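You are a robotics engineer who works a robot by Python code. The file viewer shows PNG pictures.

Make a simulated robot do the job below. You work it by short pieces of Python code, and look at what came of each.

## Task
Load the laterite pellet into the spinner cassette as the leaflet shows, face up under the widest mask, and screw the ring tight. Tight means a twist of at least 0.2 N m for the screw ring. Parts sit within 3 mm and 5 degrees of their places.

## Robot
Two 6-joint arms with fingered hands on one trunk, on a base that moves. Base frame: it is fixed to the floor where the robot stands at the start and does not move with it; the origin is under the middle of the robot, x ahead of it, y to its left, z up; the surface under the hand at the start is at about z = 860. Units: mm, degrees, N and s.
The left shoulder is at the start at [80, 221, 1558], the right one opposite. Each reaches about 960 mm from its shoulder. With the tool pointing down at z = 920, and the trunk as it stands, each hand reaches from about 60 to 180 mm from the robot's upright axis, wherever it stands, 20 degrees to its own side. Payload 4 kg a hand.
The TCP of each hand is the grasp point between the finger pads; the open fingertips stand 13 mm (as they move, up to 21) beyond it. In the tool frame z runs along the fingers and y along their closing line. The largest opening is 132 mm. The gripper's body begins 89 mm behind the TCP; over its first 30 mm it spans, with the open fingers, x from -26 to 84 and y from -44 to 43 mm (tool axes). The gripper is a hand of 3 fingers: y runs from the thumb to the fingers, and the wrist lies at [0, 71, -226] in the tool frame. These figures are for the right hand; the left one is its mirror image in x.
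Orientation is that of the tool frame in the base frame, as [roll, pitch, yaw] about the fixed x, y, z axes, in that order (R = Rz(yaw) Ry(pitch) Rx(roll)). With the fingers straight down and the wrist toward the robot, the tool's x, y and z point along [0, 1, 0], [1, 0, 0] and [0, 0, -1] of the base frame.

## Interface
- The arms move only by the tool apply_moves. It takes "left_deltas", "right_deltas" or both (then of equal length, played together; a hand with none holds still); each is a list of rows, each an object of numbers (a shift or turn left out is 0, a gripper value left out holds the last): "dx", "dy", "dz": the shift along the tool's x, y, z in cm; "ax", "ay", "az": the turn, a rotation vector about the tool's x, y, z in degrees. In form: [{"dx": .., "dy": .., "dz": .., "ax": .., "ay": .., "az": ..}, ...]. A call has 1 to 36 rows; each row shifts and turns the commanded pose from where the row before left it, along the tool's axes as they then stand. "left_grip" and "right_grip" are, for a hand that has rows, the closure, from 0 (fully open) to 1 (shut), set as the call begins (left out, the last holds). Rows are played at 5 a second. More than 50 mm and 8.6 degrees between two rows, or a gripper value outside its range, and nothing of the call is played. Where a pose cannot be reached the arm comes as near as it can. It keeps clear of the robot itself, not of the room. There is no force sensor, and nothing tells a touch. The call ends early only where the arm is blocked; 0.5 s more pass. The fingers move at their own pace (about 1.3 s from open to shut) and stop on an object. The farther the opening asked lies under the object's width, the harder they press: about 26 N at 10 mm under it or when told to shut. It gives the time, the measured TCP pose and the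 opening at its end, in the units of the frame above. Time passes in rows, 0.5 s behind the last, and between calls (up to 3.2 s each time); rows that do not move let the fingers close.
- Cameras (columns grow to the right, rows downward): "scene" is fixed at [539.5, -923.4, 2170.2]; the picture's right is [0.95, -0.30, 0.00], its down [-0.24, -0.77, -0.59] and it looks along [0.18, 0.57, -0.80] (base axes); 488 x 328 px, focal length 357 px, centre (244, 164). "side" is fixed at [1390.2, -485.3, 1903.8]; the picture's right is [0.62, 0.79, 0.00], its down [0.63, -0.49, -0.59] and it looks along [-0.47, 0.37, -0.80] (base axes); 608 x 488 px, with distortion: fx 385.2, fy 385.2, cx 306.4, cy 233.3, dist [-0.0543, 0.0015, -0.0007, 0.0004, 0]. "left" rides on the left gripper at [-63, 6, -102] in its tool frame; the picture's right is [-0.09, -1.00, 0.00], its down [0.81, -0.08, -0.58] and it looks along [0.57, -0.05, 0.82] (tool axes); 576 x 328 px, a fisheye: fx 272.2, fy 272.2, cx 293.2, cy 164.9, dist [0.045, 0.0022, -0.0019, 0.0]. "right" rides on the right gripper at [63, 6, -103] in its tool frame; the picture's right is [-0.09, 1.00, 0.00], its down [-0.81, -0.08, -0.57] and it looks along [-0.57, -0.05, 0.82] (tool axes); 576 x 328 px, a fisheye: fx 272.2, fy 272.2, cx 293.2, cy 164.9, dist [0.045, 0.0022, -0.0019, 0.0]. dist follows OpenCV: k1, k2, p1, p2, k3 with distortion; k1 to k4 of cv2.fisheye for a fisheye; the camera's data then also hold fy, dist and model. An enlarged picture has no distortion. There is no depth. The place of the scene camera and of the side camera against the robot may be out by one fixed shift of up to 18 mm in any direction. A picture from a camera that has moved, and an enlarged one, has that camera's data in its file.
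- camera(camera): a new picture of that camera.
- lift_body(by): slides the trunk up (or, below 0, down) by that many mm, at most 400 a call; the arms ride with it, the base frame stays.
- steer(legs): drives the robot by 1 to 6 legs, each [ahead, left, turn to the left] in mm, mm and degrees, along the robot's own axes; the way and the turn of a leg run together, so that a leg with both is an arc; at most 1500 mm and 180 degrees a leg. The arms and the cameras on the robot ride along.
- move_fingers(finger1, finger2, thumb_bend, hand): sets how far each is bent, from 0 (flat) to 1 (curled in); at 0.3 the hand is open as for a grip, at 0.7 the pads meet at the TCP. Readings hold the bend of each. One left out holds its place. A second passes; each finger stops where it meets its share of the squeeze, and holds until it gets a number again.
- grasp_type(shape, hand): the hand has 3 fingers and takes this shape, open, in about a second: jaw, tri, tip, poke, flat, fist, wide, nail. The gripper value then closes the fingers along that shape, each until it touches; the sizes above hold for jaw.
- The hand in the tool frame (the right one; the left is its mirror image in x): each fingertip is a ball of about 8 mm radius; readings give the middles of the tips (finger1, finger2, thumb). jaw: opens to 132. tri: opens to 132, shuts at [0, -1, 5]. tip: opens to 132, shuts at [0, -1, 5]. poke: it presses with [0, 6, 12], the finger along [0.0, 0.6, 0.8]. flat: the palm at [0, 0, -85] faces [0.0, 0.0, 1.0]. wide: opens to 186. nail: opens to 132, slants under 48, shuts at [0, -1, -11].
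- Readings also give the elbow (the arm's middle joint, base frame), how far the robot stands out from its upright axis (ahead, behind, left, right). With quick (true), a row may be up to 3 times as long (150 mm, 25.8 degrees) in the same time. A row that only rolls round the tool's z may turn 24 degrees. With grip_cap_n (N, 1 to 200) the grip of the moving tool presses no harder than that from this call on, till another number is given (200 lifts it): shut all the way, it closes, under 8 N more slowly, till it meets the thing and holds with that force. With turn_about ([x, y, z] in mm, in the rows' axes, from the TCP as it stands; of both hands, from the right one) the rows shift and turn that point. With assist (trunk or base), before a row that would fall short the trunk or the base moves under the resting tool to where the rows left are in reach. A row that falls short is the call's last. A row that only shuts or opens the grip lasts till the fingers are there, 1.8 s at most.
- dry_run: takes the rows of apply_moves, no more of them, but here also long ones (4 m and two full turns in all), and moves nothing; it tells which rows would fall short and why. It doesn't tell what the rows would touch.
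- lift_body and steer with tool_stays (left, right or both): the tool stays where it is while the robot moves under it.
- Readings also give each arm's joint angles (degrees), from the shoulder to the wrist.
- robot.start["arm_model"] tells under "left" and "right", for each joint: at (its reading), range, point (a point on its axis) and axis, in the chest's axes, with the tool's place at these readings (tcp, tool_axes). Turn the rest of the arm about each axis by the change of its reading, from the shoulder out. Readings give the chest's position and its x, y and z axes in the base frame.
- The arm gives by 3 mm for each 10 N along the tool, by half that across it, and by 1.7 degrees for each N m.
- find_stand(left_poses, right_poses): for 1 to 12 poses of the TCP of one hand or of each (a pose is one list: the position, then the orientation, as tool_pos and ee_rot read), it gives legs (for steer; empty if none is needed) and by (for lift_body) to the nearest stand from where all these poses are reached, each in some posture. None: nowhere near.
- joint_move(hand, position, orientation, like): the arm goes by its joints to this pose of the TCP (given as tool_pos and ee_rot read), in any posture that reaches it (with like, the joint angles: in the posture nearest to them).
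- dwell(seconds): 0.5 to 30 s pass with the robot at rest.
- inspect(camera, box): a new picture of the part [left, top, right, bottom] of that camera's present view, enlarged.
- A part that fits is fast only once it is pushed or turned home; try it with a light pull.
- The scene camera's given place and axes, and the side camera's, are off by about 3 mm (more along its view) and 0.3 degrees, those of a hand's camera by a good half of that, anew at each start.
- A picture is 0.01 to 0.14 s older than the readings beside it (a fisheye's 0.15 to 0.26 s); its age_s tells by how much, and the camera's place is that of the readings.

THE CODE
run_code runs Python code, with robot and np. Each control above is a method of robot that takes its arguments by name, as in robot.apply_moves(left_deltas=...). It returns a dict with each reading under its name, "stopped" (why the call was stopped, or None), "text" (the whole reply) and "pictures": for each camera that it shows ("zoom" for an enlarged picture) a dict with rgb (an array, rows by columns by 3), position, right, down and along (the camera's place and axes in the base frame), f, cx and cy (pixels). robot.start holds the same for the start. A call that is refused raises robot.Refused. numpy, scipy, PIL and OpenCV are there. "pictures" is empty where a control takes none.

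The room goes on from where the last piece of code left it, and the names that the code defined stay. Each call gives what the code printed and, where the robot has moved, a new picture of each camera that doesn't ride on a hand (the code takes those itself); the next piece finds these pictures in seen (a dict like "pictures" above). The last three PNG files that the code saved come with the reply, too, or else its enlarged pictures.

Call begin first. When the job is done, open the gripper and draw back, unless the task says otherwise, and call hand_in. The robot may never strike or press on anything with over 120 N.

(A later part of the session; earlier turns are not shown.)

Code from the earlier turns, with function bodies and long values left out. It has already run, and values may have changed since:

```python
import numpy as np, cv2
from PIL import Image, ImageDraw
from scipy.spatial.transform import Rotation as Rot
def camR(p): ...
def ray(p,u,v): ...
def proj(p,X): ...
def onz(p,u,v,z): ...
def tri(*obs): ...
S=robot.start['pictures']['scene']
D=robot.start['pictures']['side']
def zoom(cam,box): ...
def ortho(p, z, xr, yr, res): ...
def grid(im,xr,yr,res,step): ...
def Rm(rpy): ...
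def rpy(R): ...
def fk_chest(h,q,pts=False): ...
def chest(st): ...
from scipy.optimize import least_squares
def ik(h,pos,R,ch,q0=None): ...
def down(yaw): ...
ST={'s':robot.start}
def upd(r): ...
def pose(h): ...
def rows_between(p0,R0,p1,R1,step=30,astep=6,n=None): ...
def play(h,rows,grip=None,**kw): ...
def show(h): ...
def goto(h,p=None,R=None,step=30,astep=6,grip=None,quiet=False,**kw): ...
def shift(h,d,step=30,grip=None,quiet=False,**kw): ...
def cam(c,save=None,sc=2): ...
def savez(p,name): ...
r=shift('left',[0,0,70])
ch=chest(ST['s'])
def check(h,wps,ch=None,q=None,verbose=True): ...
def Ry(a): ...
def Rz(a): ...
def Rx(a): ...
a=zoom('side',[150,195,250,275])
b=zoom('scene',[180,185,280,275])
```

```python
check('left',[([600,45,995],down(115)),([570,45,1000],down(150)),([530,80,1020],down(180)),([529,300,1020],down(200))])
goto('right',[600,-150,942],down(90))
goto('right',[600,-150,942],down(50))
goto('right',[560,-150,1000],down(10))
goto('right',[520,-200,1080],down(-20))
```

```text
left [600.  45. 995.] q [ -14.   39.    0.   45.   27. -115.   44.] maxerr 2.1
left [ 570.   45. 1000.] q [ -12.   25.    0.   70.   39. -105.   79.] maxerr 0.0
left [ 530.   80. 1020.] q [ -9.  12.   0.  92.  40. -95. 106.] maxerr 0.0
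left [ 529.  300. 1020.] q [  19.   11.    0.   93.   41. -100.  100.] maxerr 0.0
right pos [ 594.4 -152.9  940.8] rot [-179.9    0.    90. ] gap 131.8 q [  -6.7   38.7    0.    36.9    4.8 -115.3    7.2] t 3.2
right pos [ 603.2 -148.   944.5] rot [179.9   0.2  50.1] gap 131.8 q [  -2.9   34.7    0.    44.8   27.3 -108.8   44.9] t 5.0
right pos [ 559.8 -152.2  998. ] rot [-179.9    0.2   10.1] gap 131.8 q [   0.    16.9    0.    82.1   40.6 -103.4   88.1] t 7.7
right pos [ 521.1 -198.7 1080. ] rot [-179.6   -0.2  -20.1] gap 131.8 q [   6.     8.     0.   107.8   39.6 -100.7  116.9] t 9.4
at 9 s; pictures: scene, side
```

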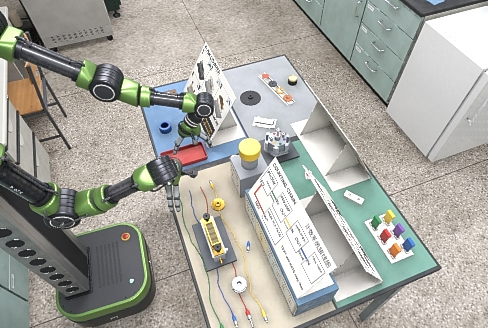

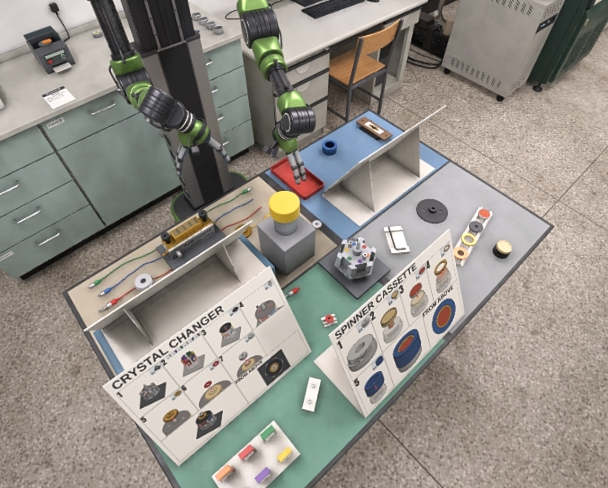

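```python
goto('left',[595,45,990],down(118))
goto('left',[570,60,1000],down(150))
goto('left',[530,110,1020],down(180))
goto('left',[525,300,1000],down(200))
L1=cam('left','a.png')
```

```text
left pos [617.1  43.5 996.8] rot [-179.8   -0.1   95.7] gap 132.2 q [ -15.7   47.     0.    31.4   15.  -115.7   23.4] t 10.4
left pos [615.8  42.9 995.8] rot [-179.7   -0.2   98.2] gap 132.2 q [ -15.5   46.4    0.    32.5   16.6 -115.7   26. ] t 11.0
left pos [614.5  44.6 996.8] rot [-179.5   -0.3   99.7] gap 132.2 q [ -15.3   45.9    0.    33.4   17.5 -115.8   27.5] t 11.7
left pos [614.2  47.4 995.7] rot [-179.6   -0.3  100.8] gap 132.2 q [ -14.9   45.3    0.    34.3   17.9 -115.9   28.3] t 12.5
at 12 s; pictures: scene, side, a.png
```

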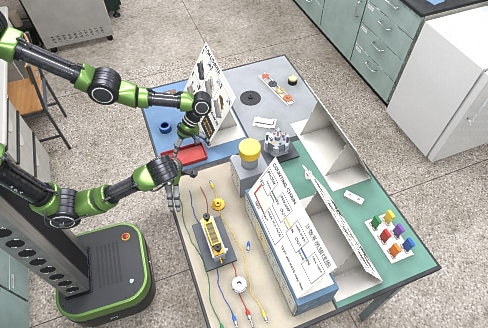

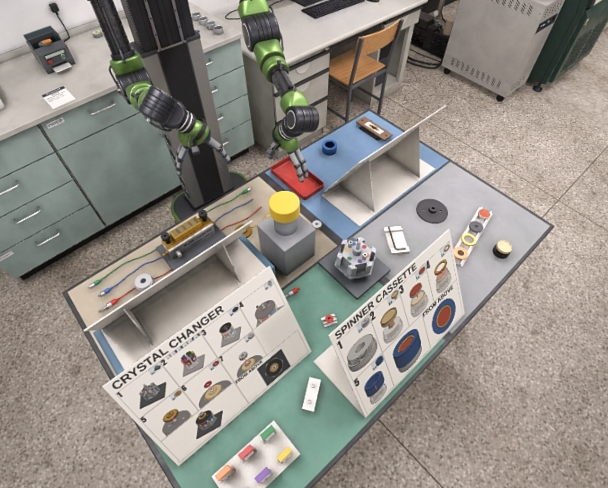

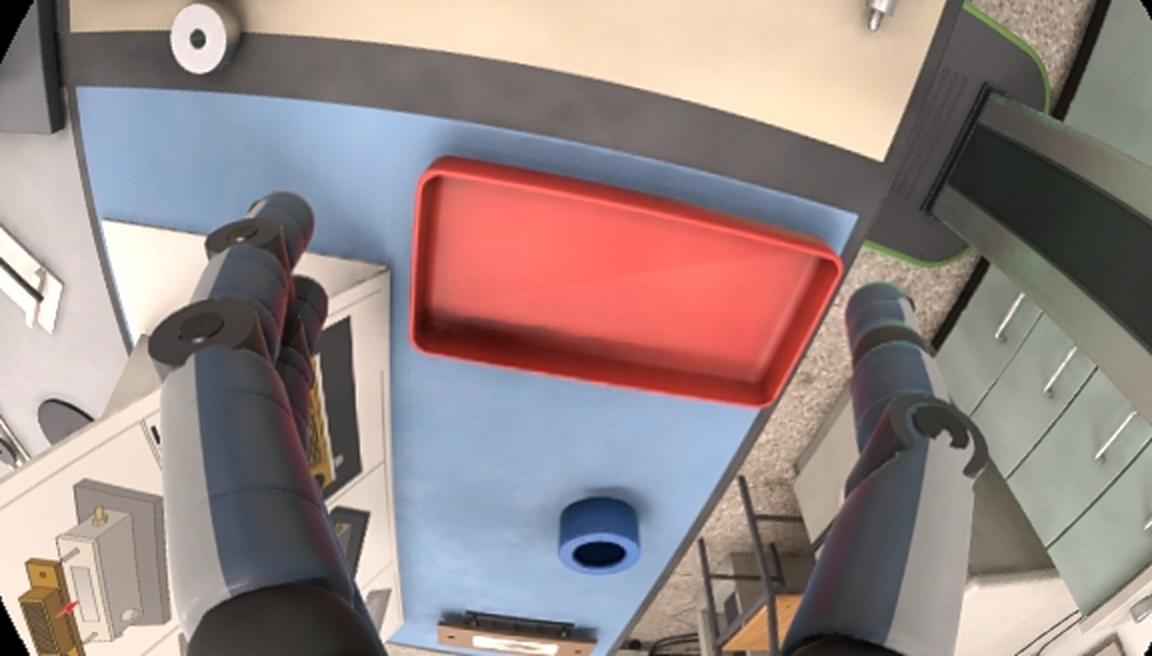

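```python
class Short(Exception): pass
def warn(r):
    bad=[l for l in r['text'].split('\n') if ('out of reach' in l or 'blocked' in l or 'short' in l)]
    if bad or r.get('stopped'):
        print('WARN',bad,r.get('stopped')); raise Short(str(bad))
def play(h,rows,grip=None,**kw):
    r=None
    for i in range(0,len(rows),36):
        a={h+'_deltas':rows[i:i+36]}
        if grip is not None: a[h+'_grip']=grip
        r=upd(robot.apply_moves(**a,**kw)); warn(r)
    return r
check('left',[([605,47,970],down(110)),([590,47,970],down(135)),([560,70,985],down(165)),([530,110,1020],down(190)),([525,300,1000],down(200))])
goto('left',[605,47,970],down(110))
goto('left',[590,47,970],down(135))
goto('left',[560,70,985],down(165))
goto('left',[530,110,1020],down(190))
goto('left',[525,300,1000],down(200))
L1=cam('left','a.png')
```

```text
left [605.  47. 970.] q [ -14.   45.    0.   31.   22. -109.   35.] maxerr 0.0
left [590.  47. 970.] q [ -12.   33.    0.   51.   34. -106.   61.] maxerr 0.0
left [560.  70. 985.] q [ -9.  20.   0.  75.  40. -97.  89.] maxerr 0.0
left [ 530.  110. 1020.] q [ -5.  10.   0.  95.  38. -92. 111.] maxerr 0.0
left [ 525.  300. 1000.] q [ 19.  10.   0.  91.  40. -98.  98.] maxerr 0.0
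left pos [605.   47.3 969.4] rot [-179.9    0.   110.2] gap 132.2 q [ -14.2   42.3    0.    35.6   22.8 -111.    36.3] t 14.3
left pos [588.7  46.3 973.5] rot [179.8   0.1 135. ] gap 132.2 q [ -12.6   31.6    0.    54.9   34.6 -107.1   61.8] t 15.9
left pos [561.3  70.1 983.6] rot [-179.9    0.   165. ] gap 132.2 q [ -9.3  19.3   0.   75.9  40.3 -97.6  89.1] t 17.7
left pos [ 530.3  111.6 1020.3] rot [-179.8   -0.2 -170. ] gap 132.2 q [ -5.    9.1   0.   96.2  38.7 -92.3 111.3] t 19.5
left pos [ 526.6  298.6 1002.7] rot [-179.8    0.  -160.2] gap 132.2 q [ 19.1   9.9   0.   92.1  40.6 -98.6  98.3] t 21.9
at 22 s; pictures: scene, side, a.png
```

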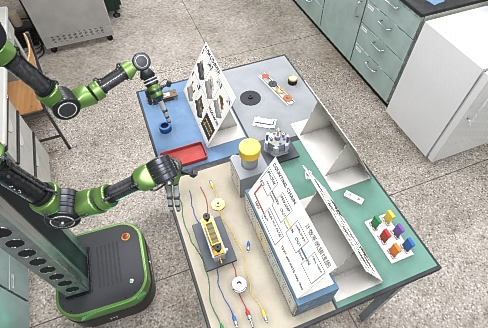

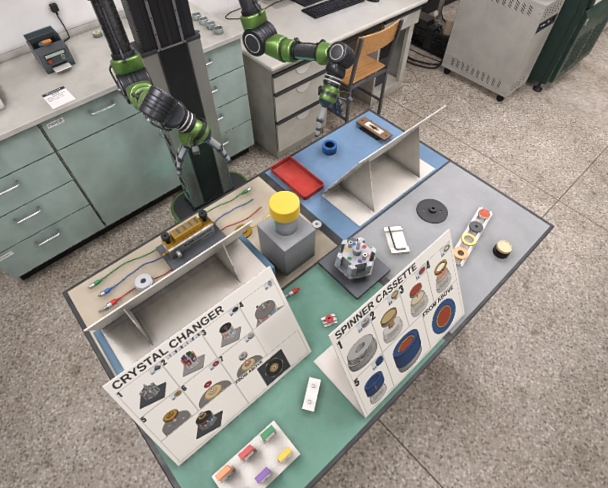

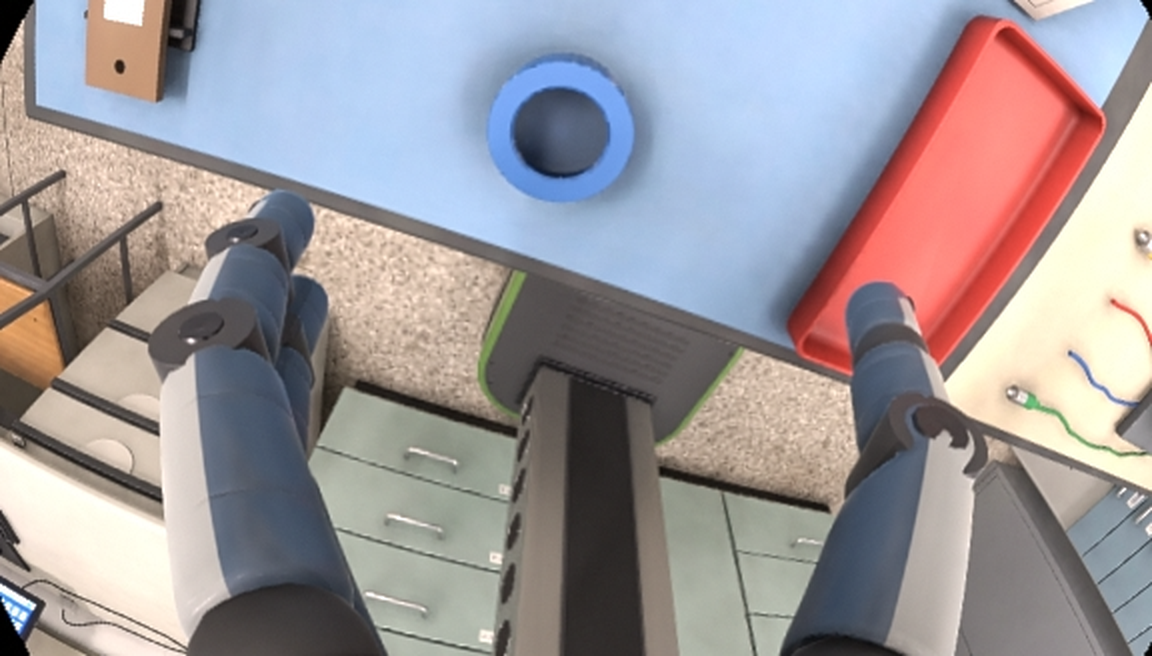

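```python
def zoomat(c,X,half=45,p=None,save=None):
    p=p or robot.camera(camera=c)['pictures'][c]
    uv=proj(p,X)[0]; d=np.linalg.norm(np.array(X)-p['position']); hp=half/d*p['f']
    H,W=p['rgb'].shape[:2]; hw=hp*W/H
    box=[max(0,uv[0]-hw),max(0,uv[1]-hp),min(W,uv[0]+hw),min(H,uv[1]+hp)]
    z=zoom(c,[int(round(v)) for v in box])
    if save: savez(z,save)
    return z
def circ(c,n=90,a0=0,a1=360):
    t=np.radians(np.linspace(a0,a1,n,endpoint=(a1-a0<360)))
    return np.stack([c[0]+c[3]*np.cos(t),c[1]+c[3]*np.sin(t),np.full(n,c[2])],1)
def overlay(p,cs,name=None,sc=2,pts=()):
    I=Image.fromarray(p['rgb']).resize((p['rgb'].shape[1]*sc,p['rgb'].shape[0]*sc),Image.LANCZOS); d=ImageDraw.Draw(I)
    for c in cs:
        for u,v in (proj(p,circ(c,72))+.5)*sc: d.ellipse([u-1,v-1,u+1,v+1],fill=(255,0,255))
    for X in pts:
        u,v=(proj(p,X)[0]+.5)*sc; d.line([u-6,v,u+6,v],fill=(0,255,0)); d.line([u,v-6,u,v+6],fill=(0,255,0))
    if name: I.save(name)
    return I
def stack(ims,name,cols=1):
    ims=[Image.fromarray(i) if isinstance(i,np.ndarray) else i for i in ims]
    w=max(i.width for i in ims);h=max(i.height for i in ims); rows=(len(ims)+cols-1)//cols
    I=Image.new('RGB',(w*cols,h*rows))
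    for k,i in enumerate(ims): I.paste(i,((k%cols)*w,(k//cols)*h))
    I.save(name)
ringX=onz(L1,280,66,895); print(ringX)
V=[zoomat('left',ringX,45)]
print({k:v for k,v in V[0].items() if k!='rgb'},V[0]['rgb'].shape)
goto('left',[570,310,960],down(200)); V.append(zoomat('left',ringX-[0,0,10],45))
goto('left',[520,300,950],down(235)); V.append(zoomat('left',ringX-[0,0,10],45))
goto('left',[520,300,950],down(160)); V.append(zoomat('left',ringX-[0,0,10],45))
stack([v['rgb'] for v in V],'a.png',2)
```

```text
[530.37 313.98 895.  ]
{'position': array([ 583.9,  327.7, 1106.3]), 'right': array([ 0.42, -0.91, -0.  ]), 'down': array([-0.74, -0.35,  0.58]), 'along': array([-0.52, -0.24, -0.82]), 'f': 692.2, 'cx': 330.0, 'cy': 572.8, 'age_s': 0.216} (576, 576, 3)
left pos [568.6 311.7 960.9] rot [ 179.6   -0.2 -159.7] gap 132.2 q [ 18.7  16.7   0.   76.   39.7 -91.1  93. ] t 23.0
left pos [519.3 298.8 949.3] rot [-179.9    0.2 -125.3] gap 132.2 q [ 17.4   2.3   0.   92.3  32.9 -70.6 122.9] t 24.8
left pos [520.1 300.2 949. ] rot [-180.     0.   160.1] gap 132.2 q [  17.5   16.2    0.    74.6   33.8 -113.5   59.9] t 28.1
at 28 s; pictures: scene, side, a.png
```

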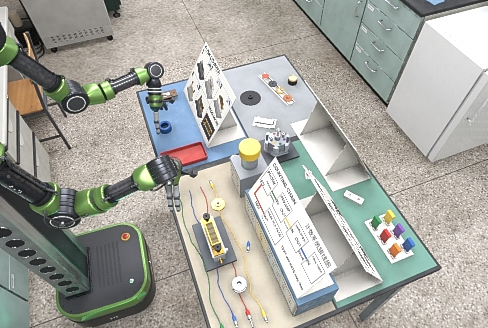

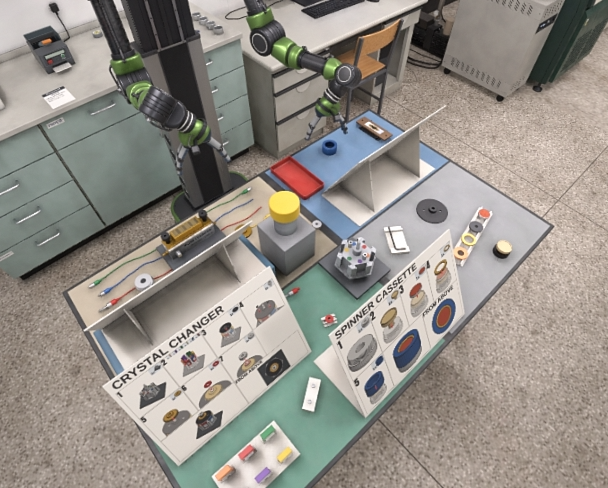

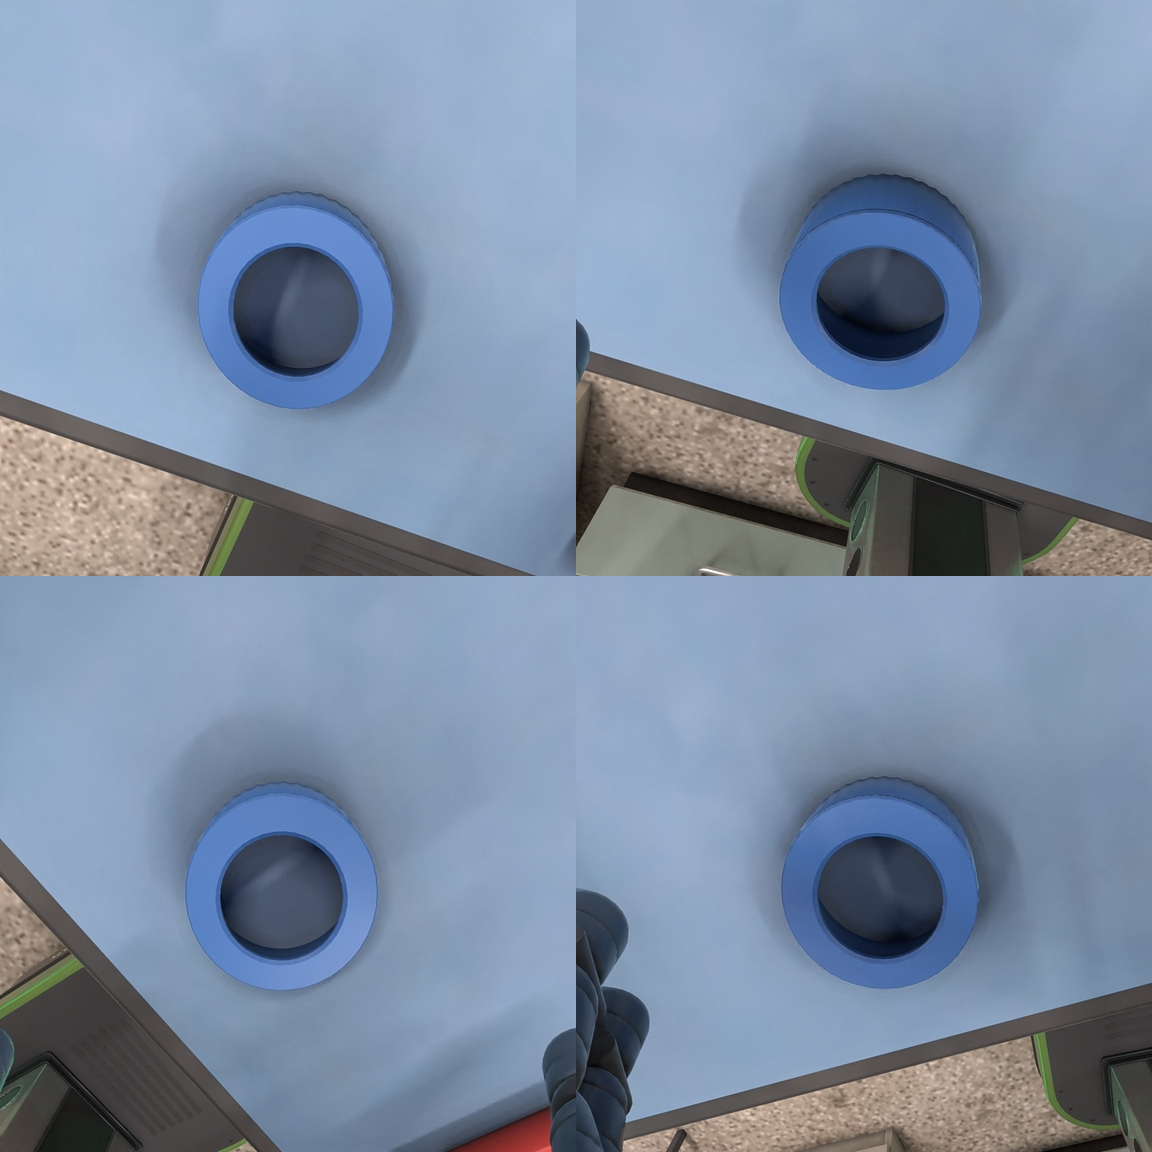

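```python
from scipy import ndimage as ndi
def fitc(obs,c0,fix={}):
    # obs: list of (picture, Nx2 pixel points); horizontal circle
    rs=[]
    for p,uv in obs:
        for u,v in uv:
            o,d=ray(p,u,v); rs.append(np.r_[o,d])
    rs=np.array(rs); free=[i for i in range(4) if i not in fix]
    def full(x):
        c=np.array(c0,float); c[free]=x
        for k,v in fix.items(): c[k]=v
        return c
    def f(x):
        c=full(x); P=rs[:,:3]+rs[:,3:]*((c[2]-rs[:,2])/rs[:,5])[:,None]
        return np.hypot(P[:,0]-c[0],P[:,1]-c[1])-c[3]
    s=least_squares(f,np.array(c0,float)[free],loss='soft_l1',f_scale=.3)
    return full(s.x),float(np.sqrt(np.mean(s.fun**2)))
def edges(p,c,w=1.5,n=72,a0=0,a1=360,thr=2.0):
    im=ndi.gaussian_filter(p['rgb'].astype(float),(1,1,0)); out=[]
    offs=np.linspace(-w,w,41)
    UV=np.stack([proj(p,circ([c[0],c[1],c[2],c[3]+o],n,a0,a1)) for o in offs],1)
    for uv in UV:
        if uv.min()<2 or uv[:,0].max()>im.shape[1]-3 or uv[:,1].max()>im.shape[0]-3: continue
        prof=np.stack([ndi.map_coordinates(im[...,k],[uv[:,1],uv[:,0]],order=1) for k in range(3)],1)
        g=np.linalg.norm(np.gradient(prof,axis=0),axis=1)/np.linalg.norm(uv[1]-uv[0])
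        i=np.argmax(g)
        if 0<i<40 and g[i]>thr: out.append(uv[i])
    return np.array(out)
def facing(p,c,half=70,away=False):
    a=np.degrees(np.arctan2(p['position'][1]-c[1],p['position'][0]-c[0]))+(180 if away else 0)
    return dict(a0=a-half,a1=a+half)
pts=[[(199,310),(393,312),(300,408),(295,205)],[(780-576,298),(982-576,300),(885-576,389),(882-576,210)],[(186,893-576),(377,893-576),(281,990-576),(281,793-576)],[(782-576,888-576),(978-576,892-576),(885-576,989-576),(880-576,797-576)]]
c,e=fitc(list(zip(V,pts)),[530,314,895,27]); print(c,e)
for it in range(2):
    c,e=fitc([(v,edges(v,c,1.0)) for v in V],c); print(c,e)
for v in V: print(fitc([(v,edges(v,c,1.0))],c,{2:c[2]}))
ringtop=c
pb=[[(295,191),(255,200),(340,202)],[(882-576,174),(830-576,188),(940-576,189)],[(281,782-576),(240,792-576),(325,793-576)],[(882-576,777-576),(840-576,786-576),(925-576,787-576)]]
print(fitc(list(zip(V,pb)),c-[0,0,30,0],{0:c[0],1:c[1],3:c[3]+.3}))
print(fitc([(v,edges(v,[c[0],c[1],c[2],18],1.0)) for v in V],[c[0],c[1],c[2],18]))
stack([overlay(v,[c,[c[0],c[1],860,c[3]]],sc=1) for v in V],'a.png',2)
```

```text
[528.6  312.96 890.94  29.22] 1.1808890315986302
[528.43 313.18 891.49  29.23] 0.46620878142464434
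[528.61 313.34 892.22  29.18] 0.4187385701649673
(array([528.56, 313.36, 892.22,  29.15]), 0.23634369338910297)
(array([529.28, 313.13, 892.22,  29.36]), 0.5257458809198133)
(array([528.09, 313.12, 892.22,  28.85]), 0.3305247086749889)
(array([528.9 , 313.62, 892.22,  29.44]), 0.20169384557152975)
(array([528.61, 313.34, 857.31,  29.48]), 0.9611411796777857)
(array([528.59, 313.27, 891.88,  18.57]), 0.4482385995526588)
at 28 s; pictures: a.png
```

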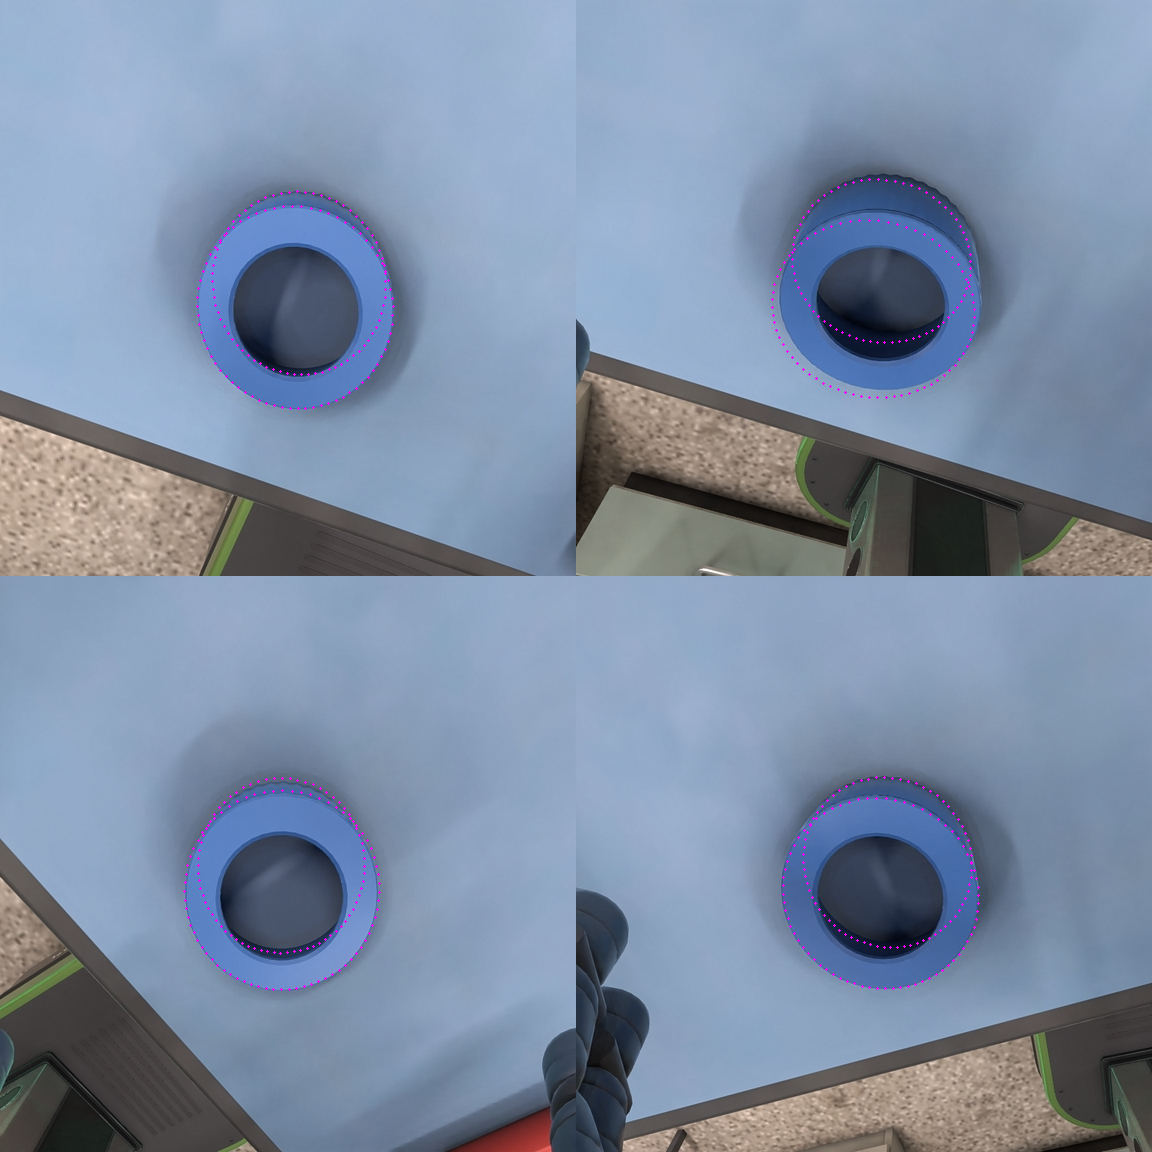

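```python
def dwell(t=0.6): return upd(robot.dwell(seconds=t))
def grip(h,g,n=1,**kw):
    r=upd(robot.apply_moves(**{h+'_deltas':[{}]*n,h+'_grip':g},**kw)); s=ST['s']
    print(h,'gap',s[h+'_finger_gap'],'bend',s[h+'_bend'],'tips',s[h+'_fingertips']); return r
goto('left',[528.6,313.3,930],down(200))
grip('left',0.33); dwell(); show('left')
V=[zoomat('left',ringtop[:3],45)]
c,e=fitc([(V[0],edges(V[0],ringtop,2.0))],ringtop,{3:29.2}); print(c,e)
goto('left',[528.6,313.3,885],down(200),step=10); dwell(); show('left')
V.append(zoomat('left',ringtop[:3],45))
c,e=fitc([(V[1],edges(V[1],ringtop,2.0))],ringtop,{3:29.2}); print(c,e)
stack([overlay(v,[ringtop],sc=1) for v in V],'a.png',2)
z=zoom('side',[290,100,390,180]); savez(z,'b.png')
```

```text
left pos [526.4 314.9 929.2] rot [-179.9    0.1 -160.1] gap 132.2 q [ 20.7  10.8   0.   78.7  40.1 -90.1  89. ] t 29.9
left gap 89.5 bend [0.43, 0.43, 0.43] tips [[-12.1, 51.9, 6.7], [11.9, 52.6, 6.0], [0.1, -53.3, 5.4]]
left pos [526.4 314.9 928.9] rot [-179.9    0.1 -160.1] gap 89.8 q [ 20.7  10.8   0.   78.8  40.1 -90.1  88.9] t 32.1
[528.19 313.28 892.01  29.2 ] 0.3670637183230481
left pos [530.5 310.7 885.8] rot [-179.9    0.1 -160.1] gap 89.8 q [ 20.3  12.8   0.   68.7  40.4 -83.6  84.1] t 33.5
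left pos [530.4 310.6 885.8] rot [-179.9    0.2 -160.1] gap 89.8 q [ 20.3  12.8   0.   68.7  40.4 -83.6  84. ] t 34.1
[527.61 313.74 890.71  29.2 ] 0.36146342684553795
at 34 s; pictures: scene, side, a.png, b.png
```

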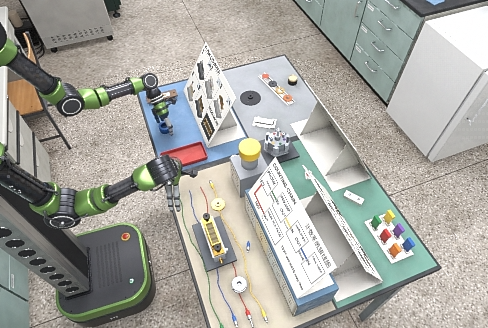

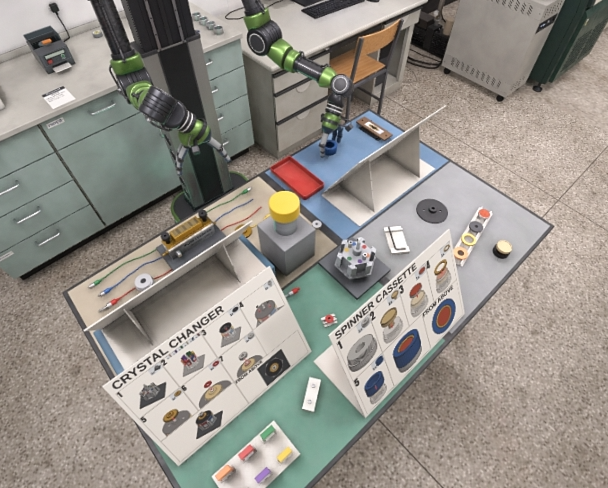

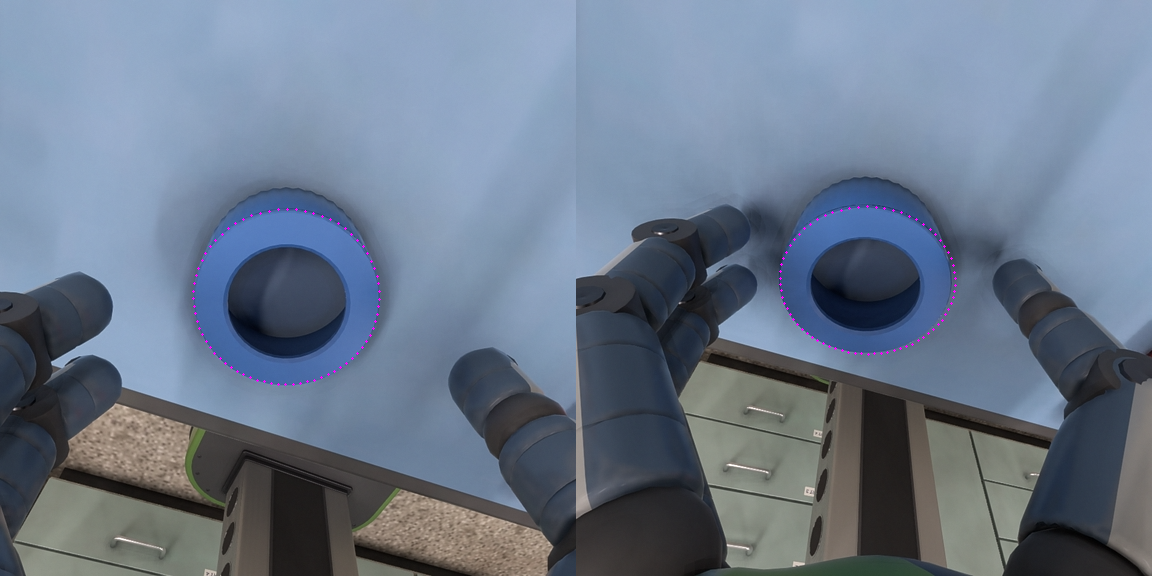

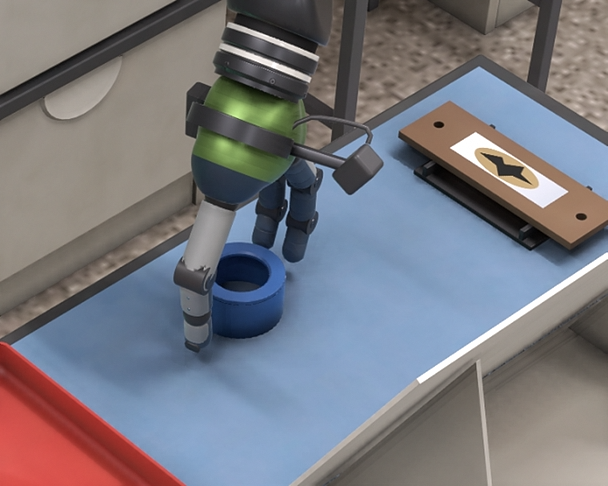

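```python
def err(h,p,R):
    p0,R0=pose(h); return np.array(p)-p0, np.degrees(Rot.from_matrix(R@R0.T).as_rotvec())
def fine(h,p,R,tol=0.5,atol=0.35,n=5,gain=1.0,verbose=True,**kw):
    p=np.array(p,float)
    for i in range(n):
        dp,da=err(h,p,R)
        if verbose: print('  err',dp,da)
        if np.linalg.norm(dp)<tol and np.linalg.norm(da)<atol: return
        p0,R0=pose(h)
        R1=Rot.from_rotvec(np.radians(da)*gain).as_matrix()@R0 if np.linalg.norm(da)>atol*.7 else R0
        play(h,rows_between(p0,R0,p0+dp*gain,R1,8,3)+[{}],**kw)
    if verbose: print('  err',*err(h,p,R))
fine('left',[528.2,313.4,885],down(200))
grip('left',0.75,grip_cap_n=15); dwell(); show('left')
V=[zoomat('left',ringtop[:3],45)]
shift('left',[0,0,30],step=8); dwell()
V.append(zoomat('left',ringtop[:3]+[0,0,30],45))
stack([v['rgb'] for v in V],'a.png',2)
```

```text
err [-2.2  2.8 -0.8] [0.03 0.22 0.1 ]
  err [-0.8 -0.4  0.2] [-0.05 -0.44  0.1 ]
  err [ 0.7 -1.4 -0.1] [ 0.13 -0.06 -0.3 ]
  err [-1.4 -0.3  0.8] [-0.35  0.09 -0.  ]
  err [ 0.9  0.6 -0.9] [0.  0.  0.1]
  err [-1.1  0.3 -0.3] [ 0.03 -0.09  0.1 ]
left gap 52.4 bend [0.54, 0.54, 0.53] tips [[-12.6, 34.5, 5.3], [11.5, 34.5, 4.3], [-0.6, -34.5, 3.2]]
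left pos [529.3 313.2 885.1] rot [-180.    -0.1 -160.1] gap 52.4 q [ 20.6  12.6   0.   68.8  40.4 -83.9  83.9] t 39.2
left pos [527.7 314.4 914.3] rot [-180.    -0.1 -160.1] gap 52.4 q [ 20.7  11.4   0.   75.5  40.1 -88.2  87.4] t 40.5
at 41 s; pictures: scene, side, a.png
```

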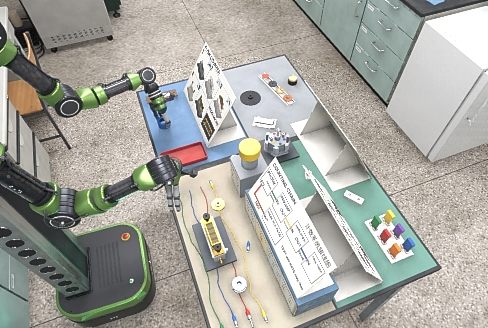

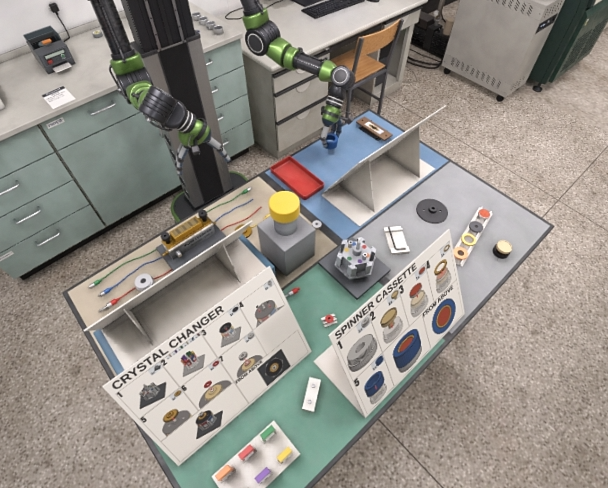

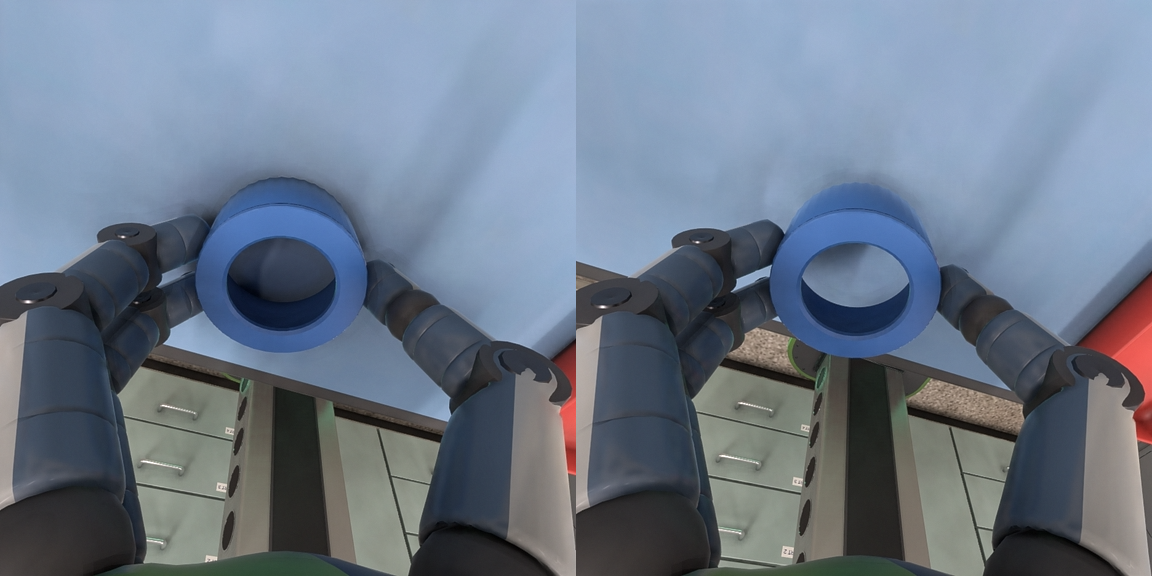

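```python
goto('left',[470,280,1020],down(210))
r=upd(robot.steer(legs=[[20,-270,0]])); print(r['text'])
ch=chest(ST['s'])
for yaw in [-70,-50,-30,0,180,200,220,240]:
    a=ik('right',[646,-512,875],down(yaw),ch,[0,20,0,60,-30 if yaw>90 else 30,-70,np.clip(90-yaw,-170,170)]); print(yaw,a[0],round(a[1],1))
cam('right','a.png')
```

```text
left pos [ 469.8  280.7 1020.8] rot [ 179.9    0.3 -149.7] gap 52.4 q [ 18.9  -0.6   0.  107.7  39.3 -95.8 109.3] t 42.6
time: 44.8
left_tool_pos: [491.9, 6.5, 1019.8]
left_ee_rot: [-179.8, 0.1, -150.0]
left_finger_gap: 52.4
left_shape: jaw
left_bend: [0.54, 0.54, 0.54]
left_fingertips: [[-11.8, 32.8, 4.8], [11.5, 34.5, 4.3], [-0.6, -34.5, 3.2]]
left_joint angles: [18.9, -0.6, 0.0, 107.7, 39.3, -95.8, 109.3]
left_elbow: [131.5, -42.7, 1181.1]
right_tool_pos: [540.8, -470.0, 1080.7]
right_ee_rot: [180.0, -0.3, -20.1]
right_finger_gap: 131.8
right_shape: jaw
right_bend: [0.3, 0.3, 0.3]
right_fingertips: [[12.0, 74.2, 4.6], [-12.6, 73.8, 5.4], [-0.8, -75.2, 5.1]]
right_joint angles: [6.0, 8.2, 0.0, 107.6, 39.6, -100.7, 116.9]
right_elbow: [189.1, -502.6, 1192.5]
trunk travel left (down, up): [-811.0, 29.0]
robot x, y, heading: [18.9, -270.5, -0.3]
stands out: [605.0, 290.0, 407.0, 316.0]
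chest position: [22.3, -270.4, 1558.5]
chest axes: [[1.0, -0.0029, -0.0018], [0.0029, 1.0, -0.003], [0.0018, 0.003, 1.0]]
-70 [  5.04  19.73   0.    56.21  24.63 -41.52 141.35] 0.0
-50 [  7.34  22.84   0.    51.42  37.56 -51.4  114.57] 0.0
-30 [  8.79  27.89   0.    43.23  42.84 -62.35  93.44] 0.0
0 [  9.18  44.62   0.    12.1   42.43 -70.6   61.  ] 1.1
180 [ -5.46  39.55   0.    22.3  -42.07 -72.   -67.54] 0.0
200 [ -5.24  29.75   0.    40.18 -42.89 -65.29 -87.9 ] 0.0
220 [  -4.07   24.08    0.     49.53  -39.31  -54.63 -108.12] 0.0
240 [  -1.99   20.43    0.     55.19  -28.91  -44.08 -132.81] 0.0
at 45 s; pictures: scene, side, a.png
```

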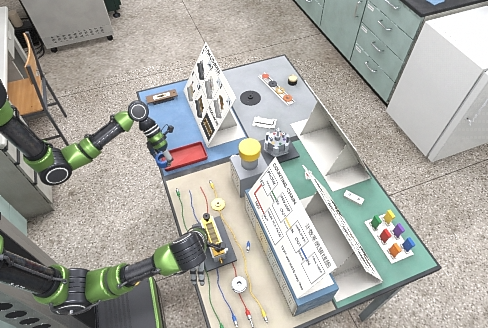

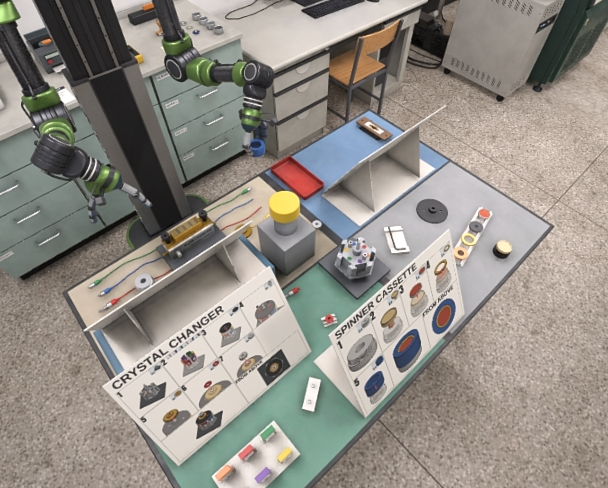

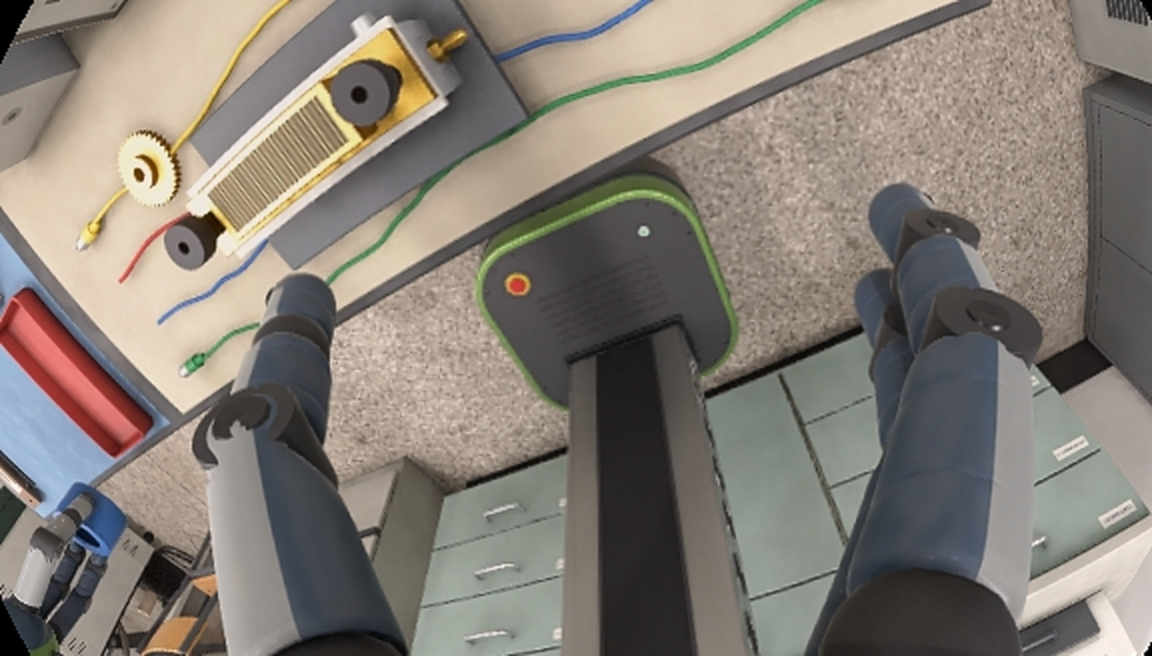

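```python
OFF=np.array([0,13.5,-17.])
print('rack front bottom right',onz(S,295,316,877)+OFF,' front bottom mid',onz(S,259,243,877)+OFF)
goto('right',[620,-520,1030],down(-50)); 
grip('right',0.33); dwell()
p=cam('right','a.png')
goto('right',[640,-515,970],down(-50)); dwell()
B=[zoomat('right',[646,-512,880],40,save='b.png')]
z=zoom('scene',[180,200,320,328]); savez(z,'c.png')
```

```text
rack front bottom right [ 799.19 -669.02  860.  ]  front bottom mid [ 768.66 -378.83  860.  ]
right pos [ 617.6 -522.1 1031.1] rot [-179.8    0.1  -50.1] gap 131.8 q [  8.8  13.9   0.   91.4  29.9 -77.8 132.1] t 46.4
right gap 87.0 bend [0.43, 0.43, 0.44] tips [[12.6, 52.0, 5.2], [-11.0, 52.1, 5.1], [-0.3, -53.6, 4.7]]
right pos [ 642.  -518.5  971.1] rot [-179.9    0.2  -50. ] gap 87.1 q [  7.7  17.2   0.   76.6  31.3 -67.6 126.9] t 49.8
at 50 s; pictures: scene, side, a.png, b.png, c.png
```

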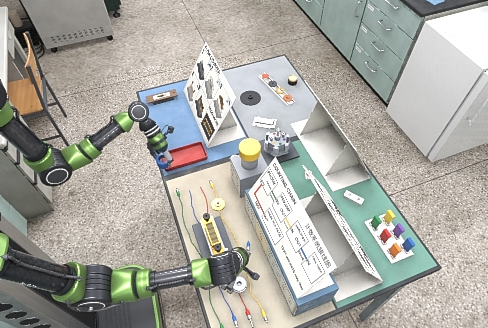

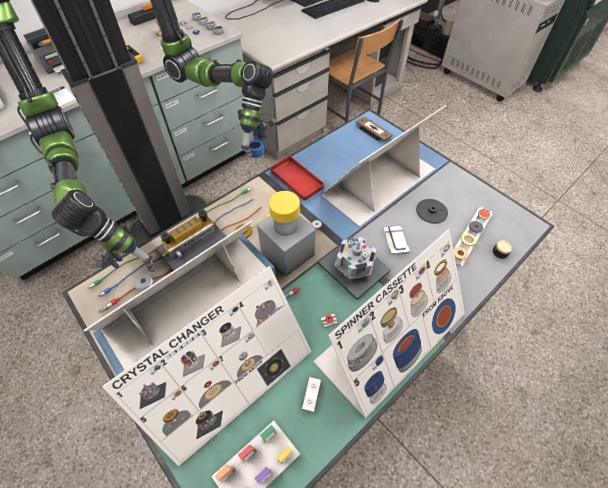

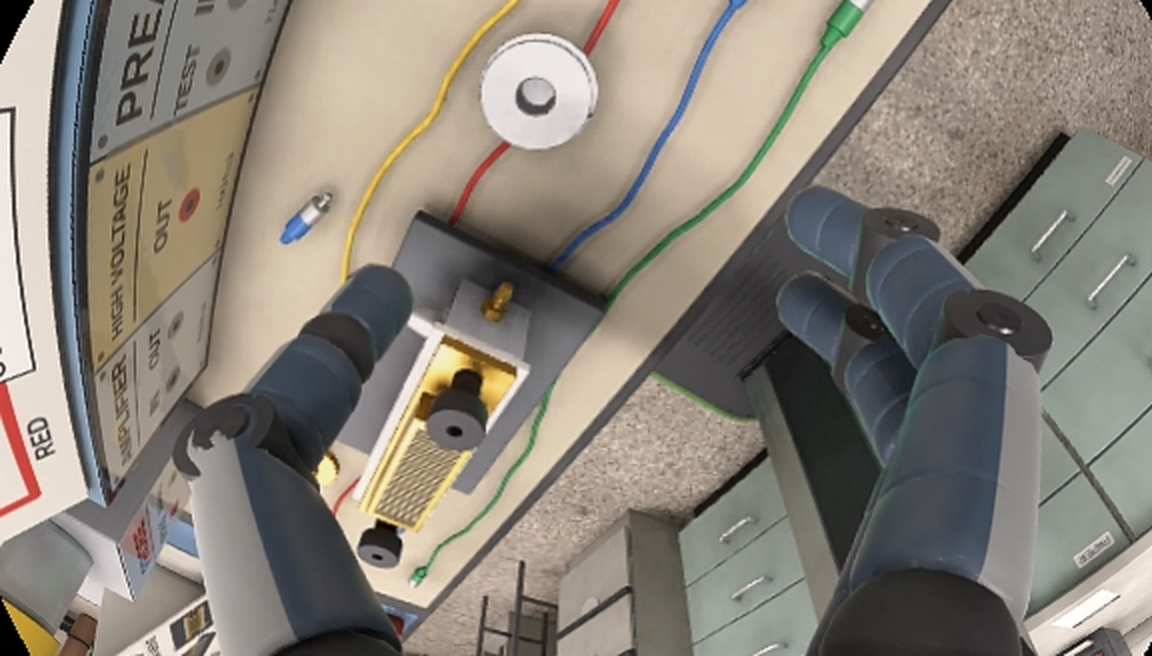

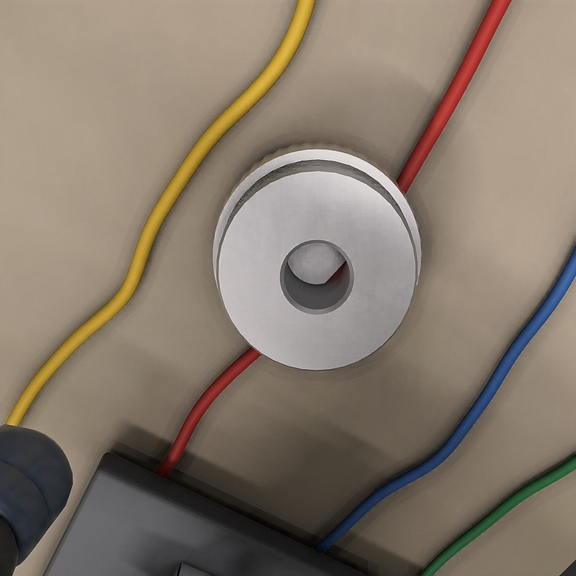

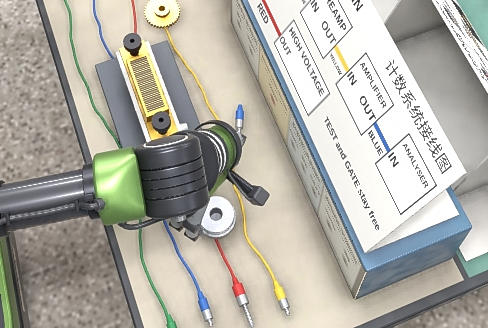

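```python
goto('right',[670,-550,930],down(-55)); dwell()
B.append(zoomat('right',[646,-512,876],35))
goto('right',[646,-515,925],down(-35)); dwell()
B.append(zoomat('right',[646,-512,876],35))
stack([v['rgb'] for v in B],'a.png',2)
```

```text
right pos [ 669.7 -547.4  929.6] rot [-179.9   -0.2  -54.9] gap 87.1 q [ 10.   22.7   0.   61.7  32.3 -58.1 123.8] t 51.4
right pos [ 645.2 -516.8  922.7] rot [179.7   0.  -35.1] gap 87.1 q [  8.5  21.5   0.   62.5  37.9 -68.6 107. ] t 53.4
at 54 s; pictures: scene, side, a.png
```

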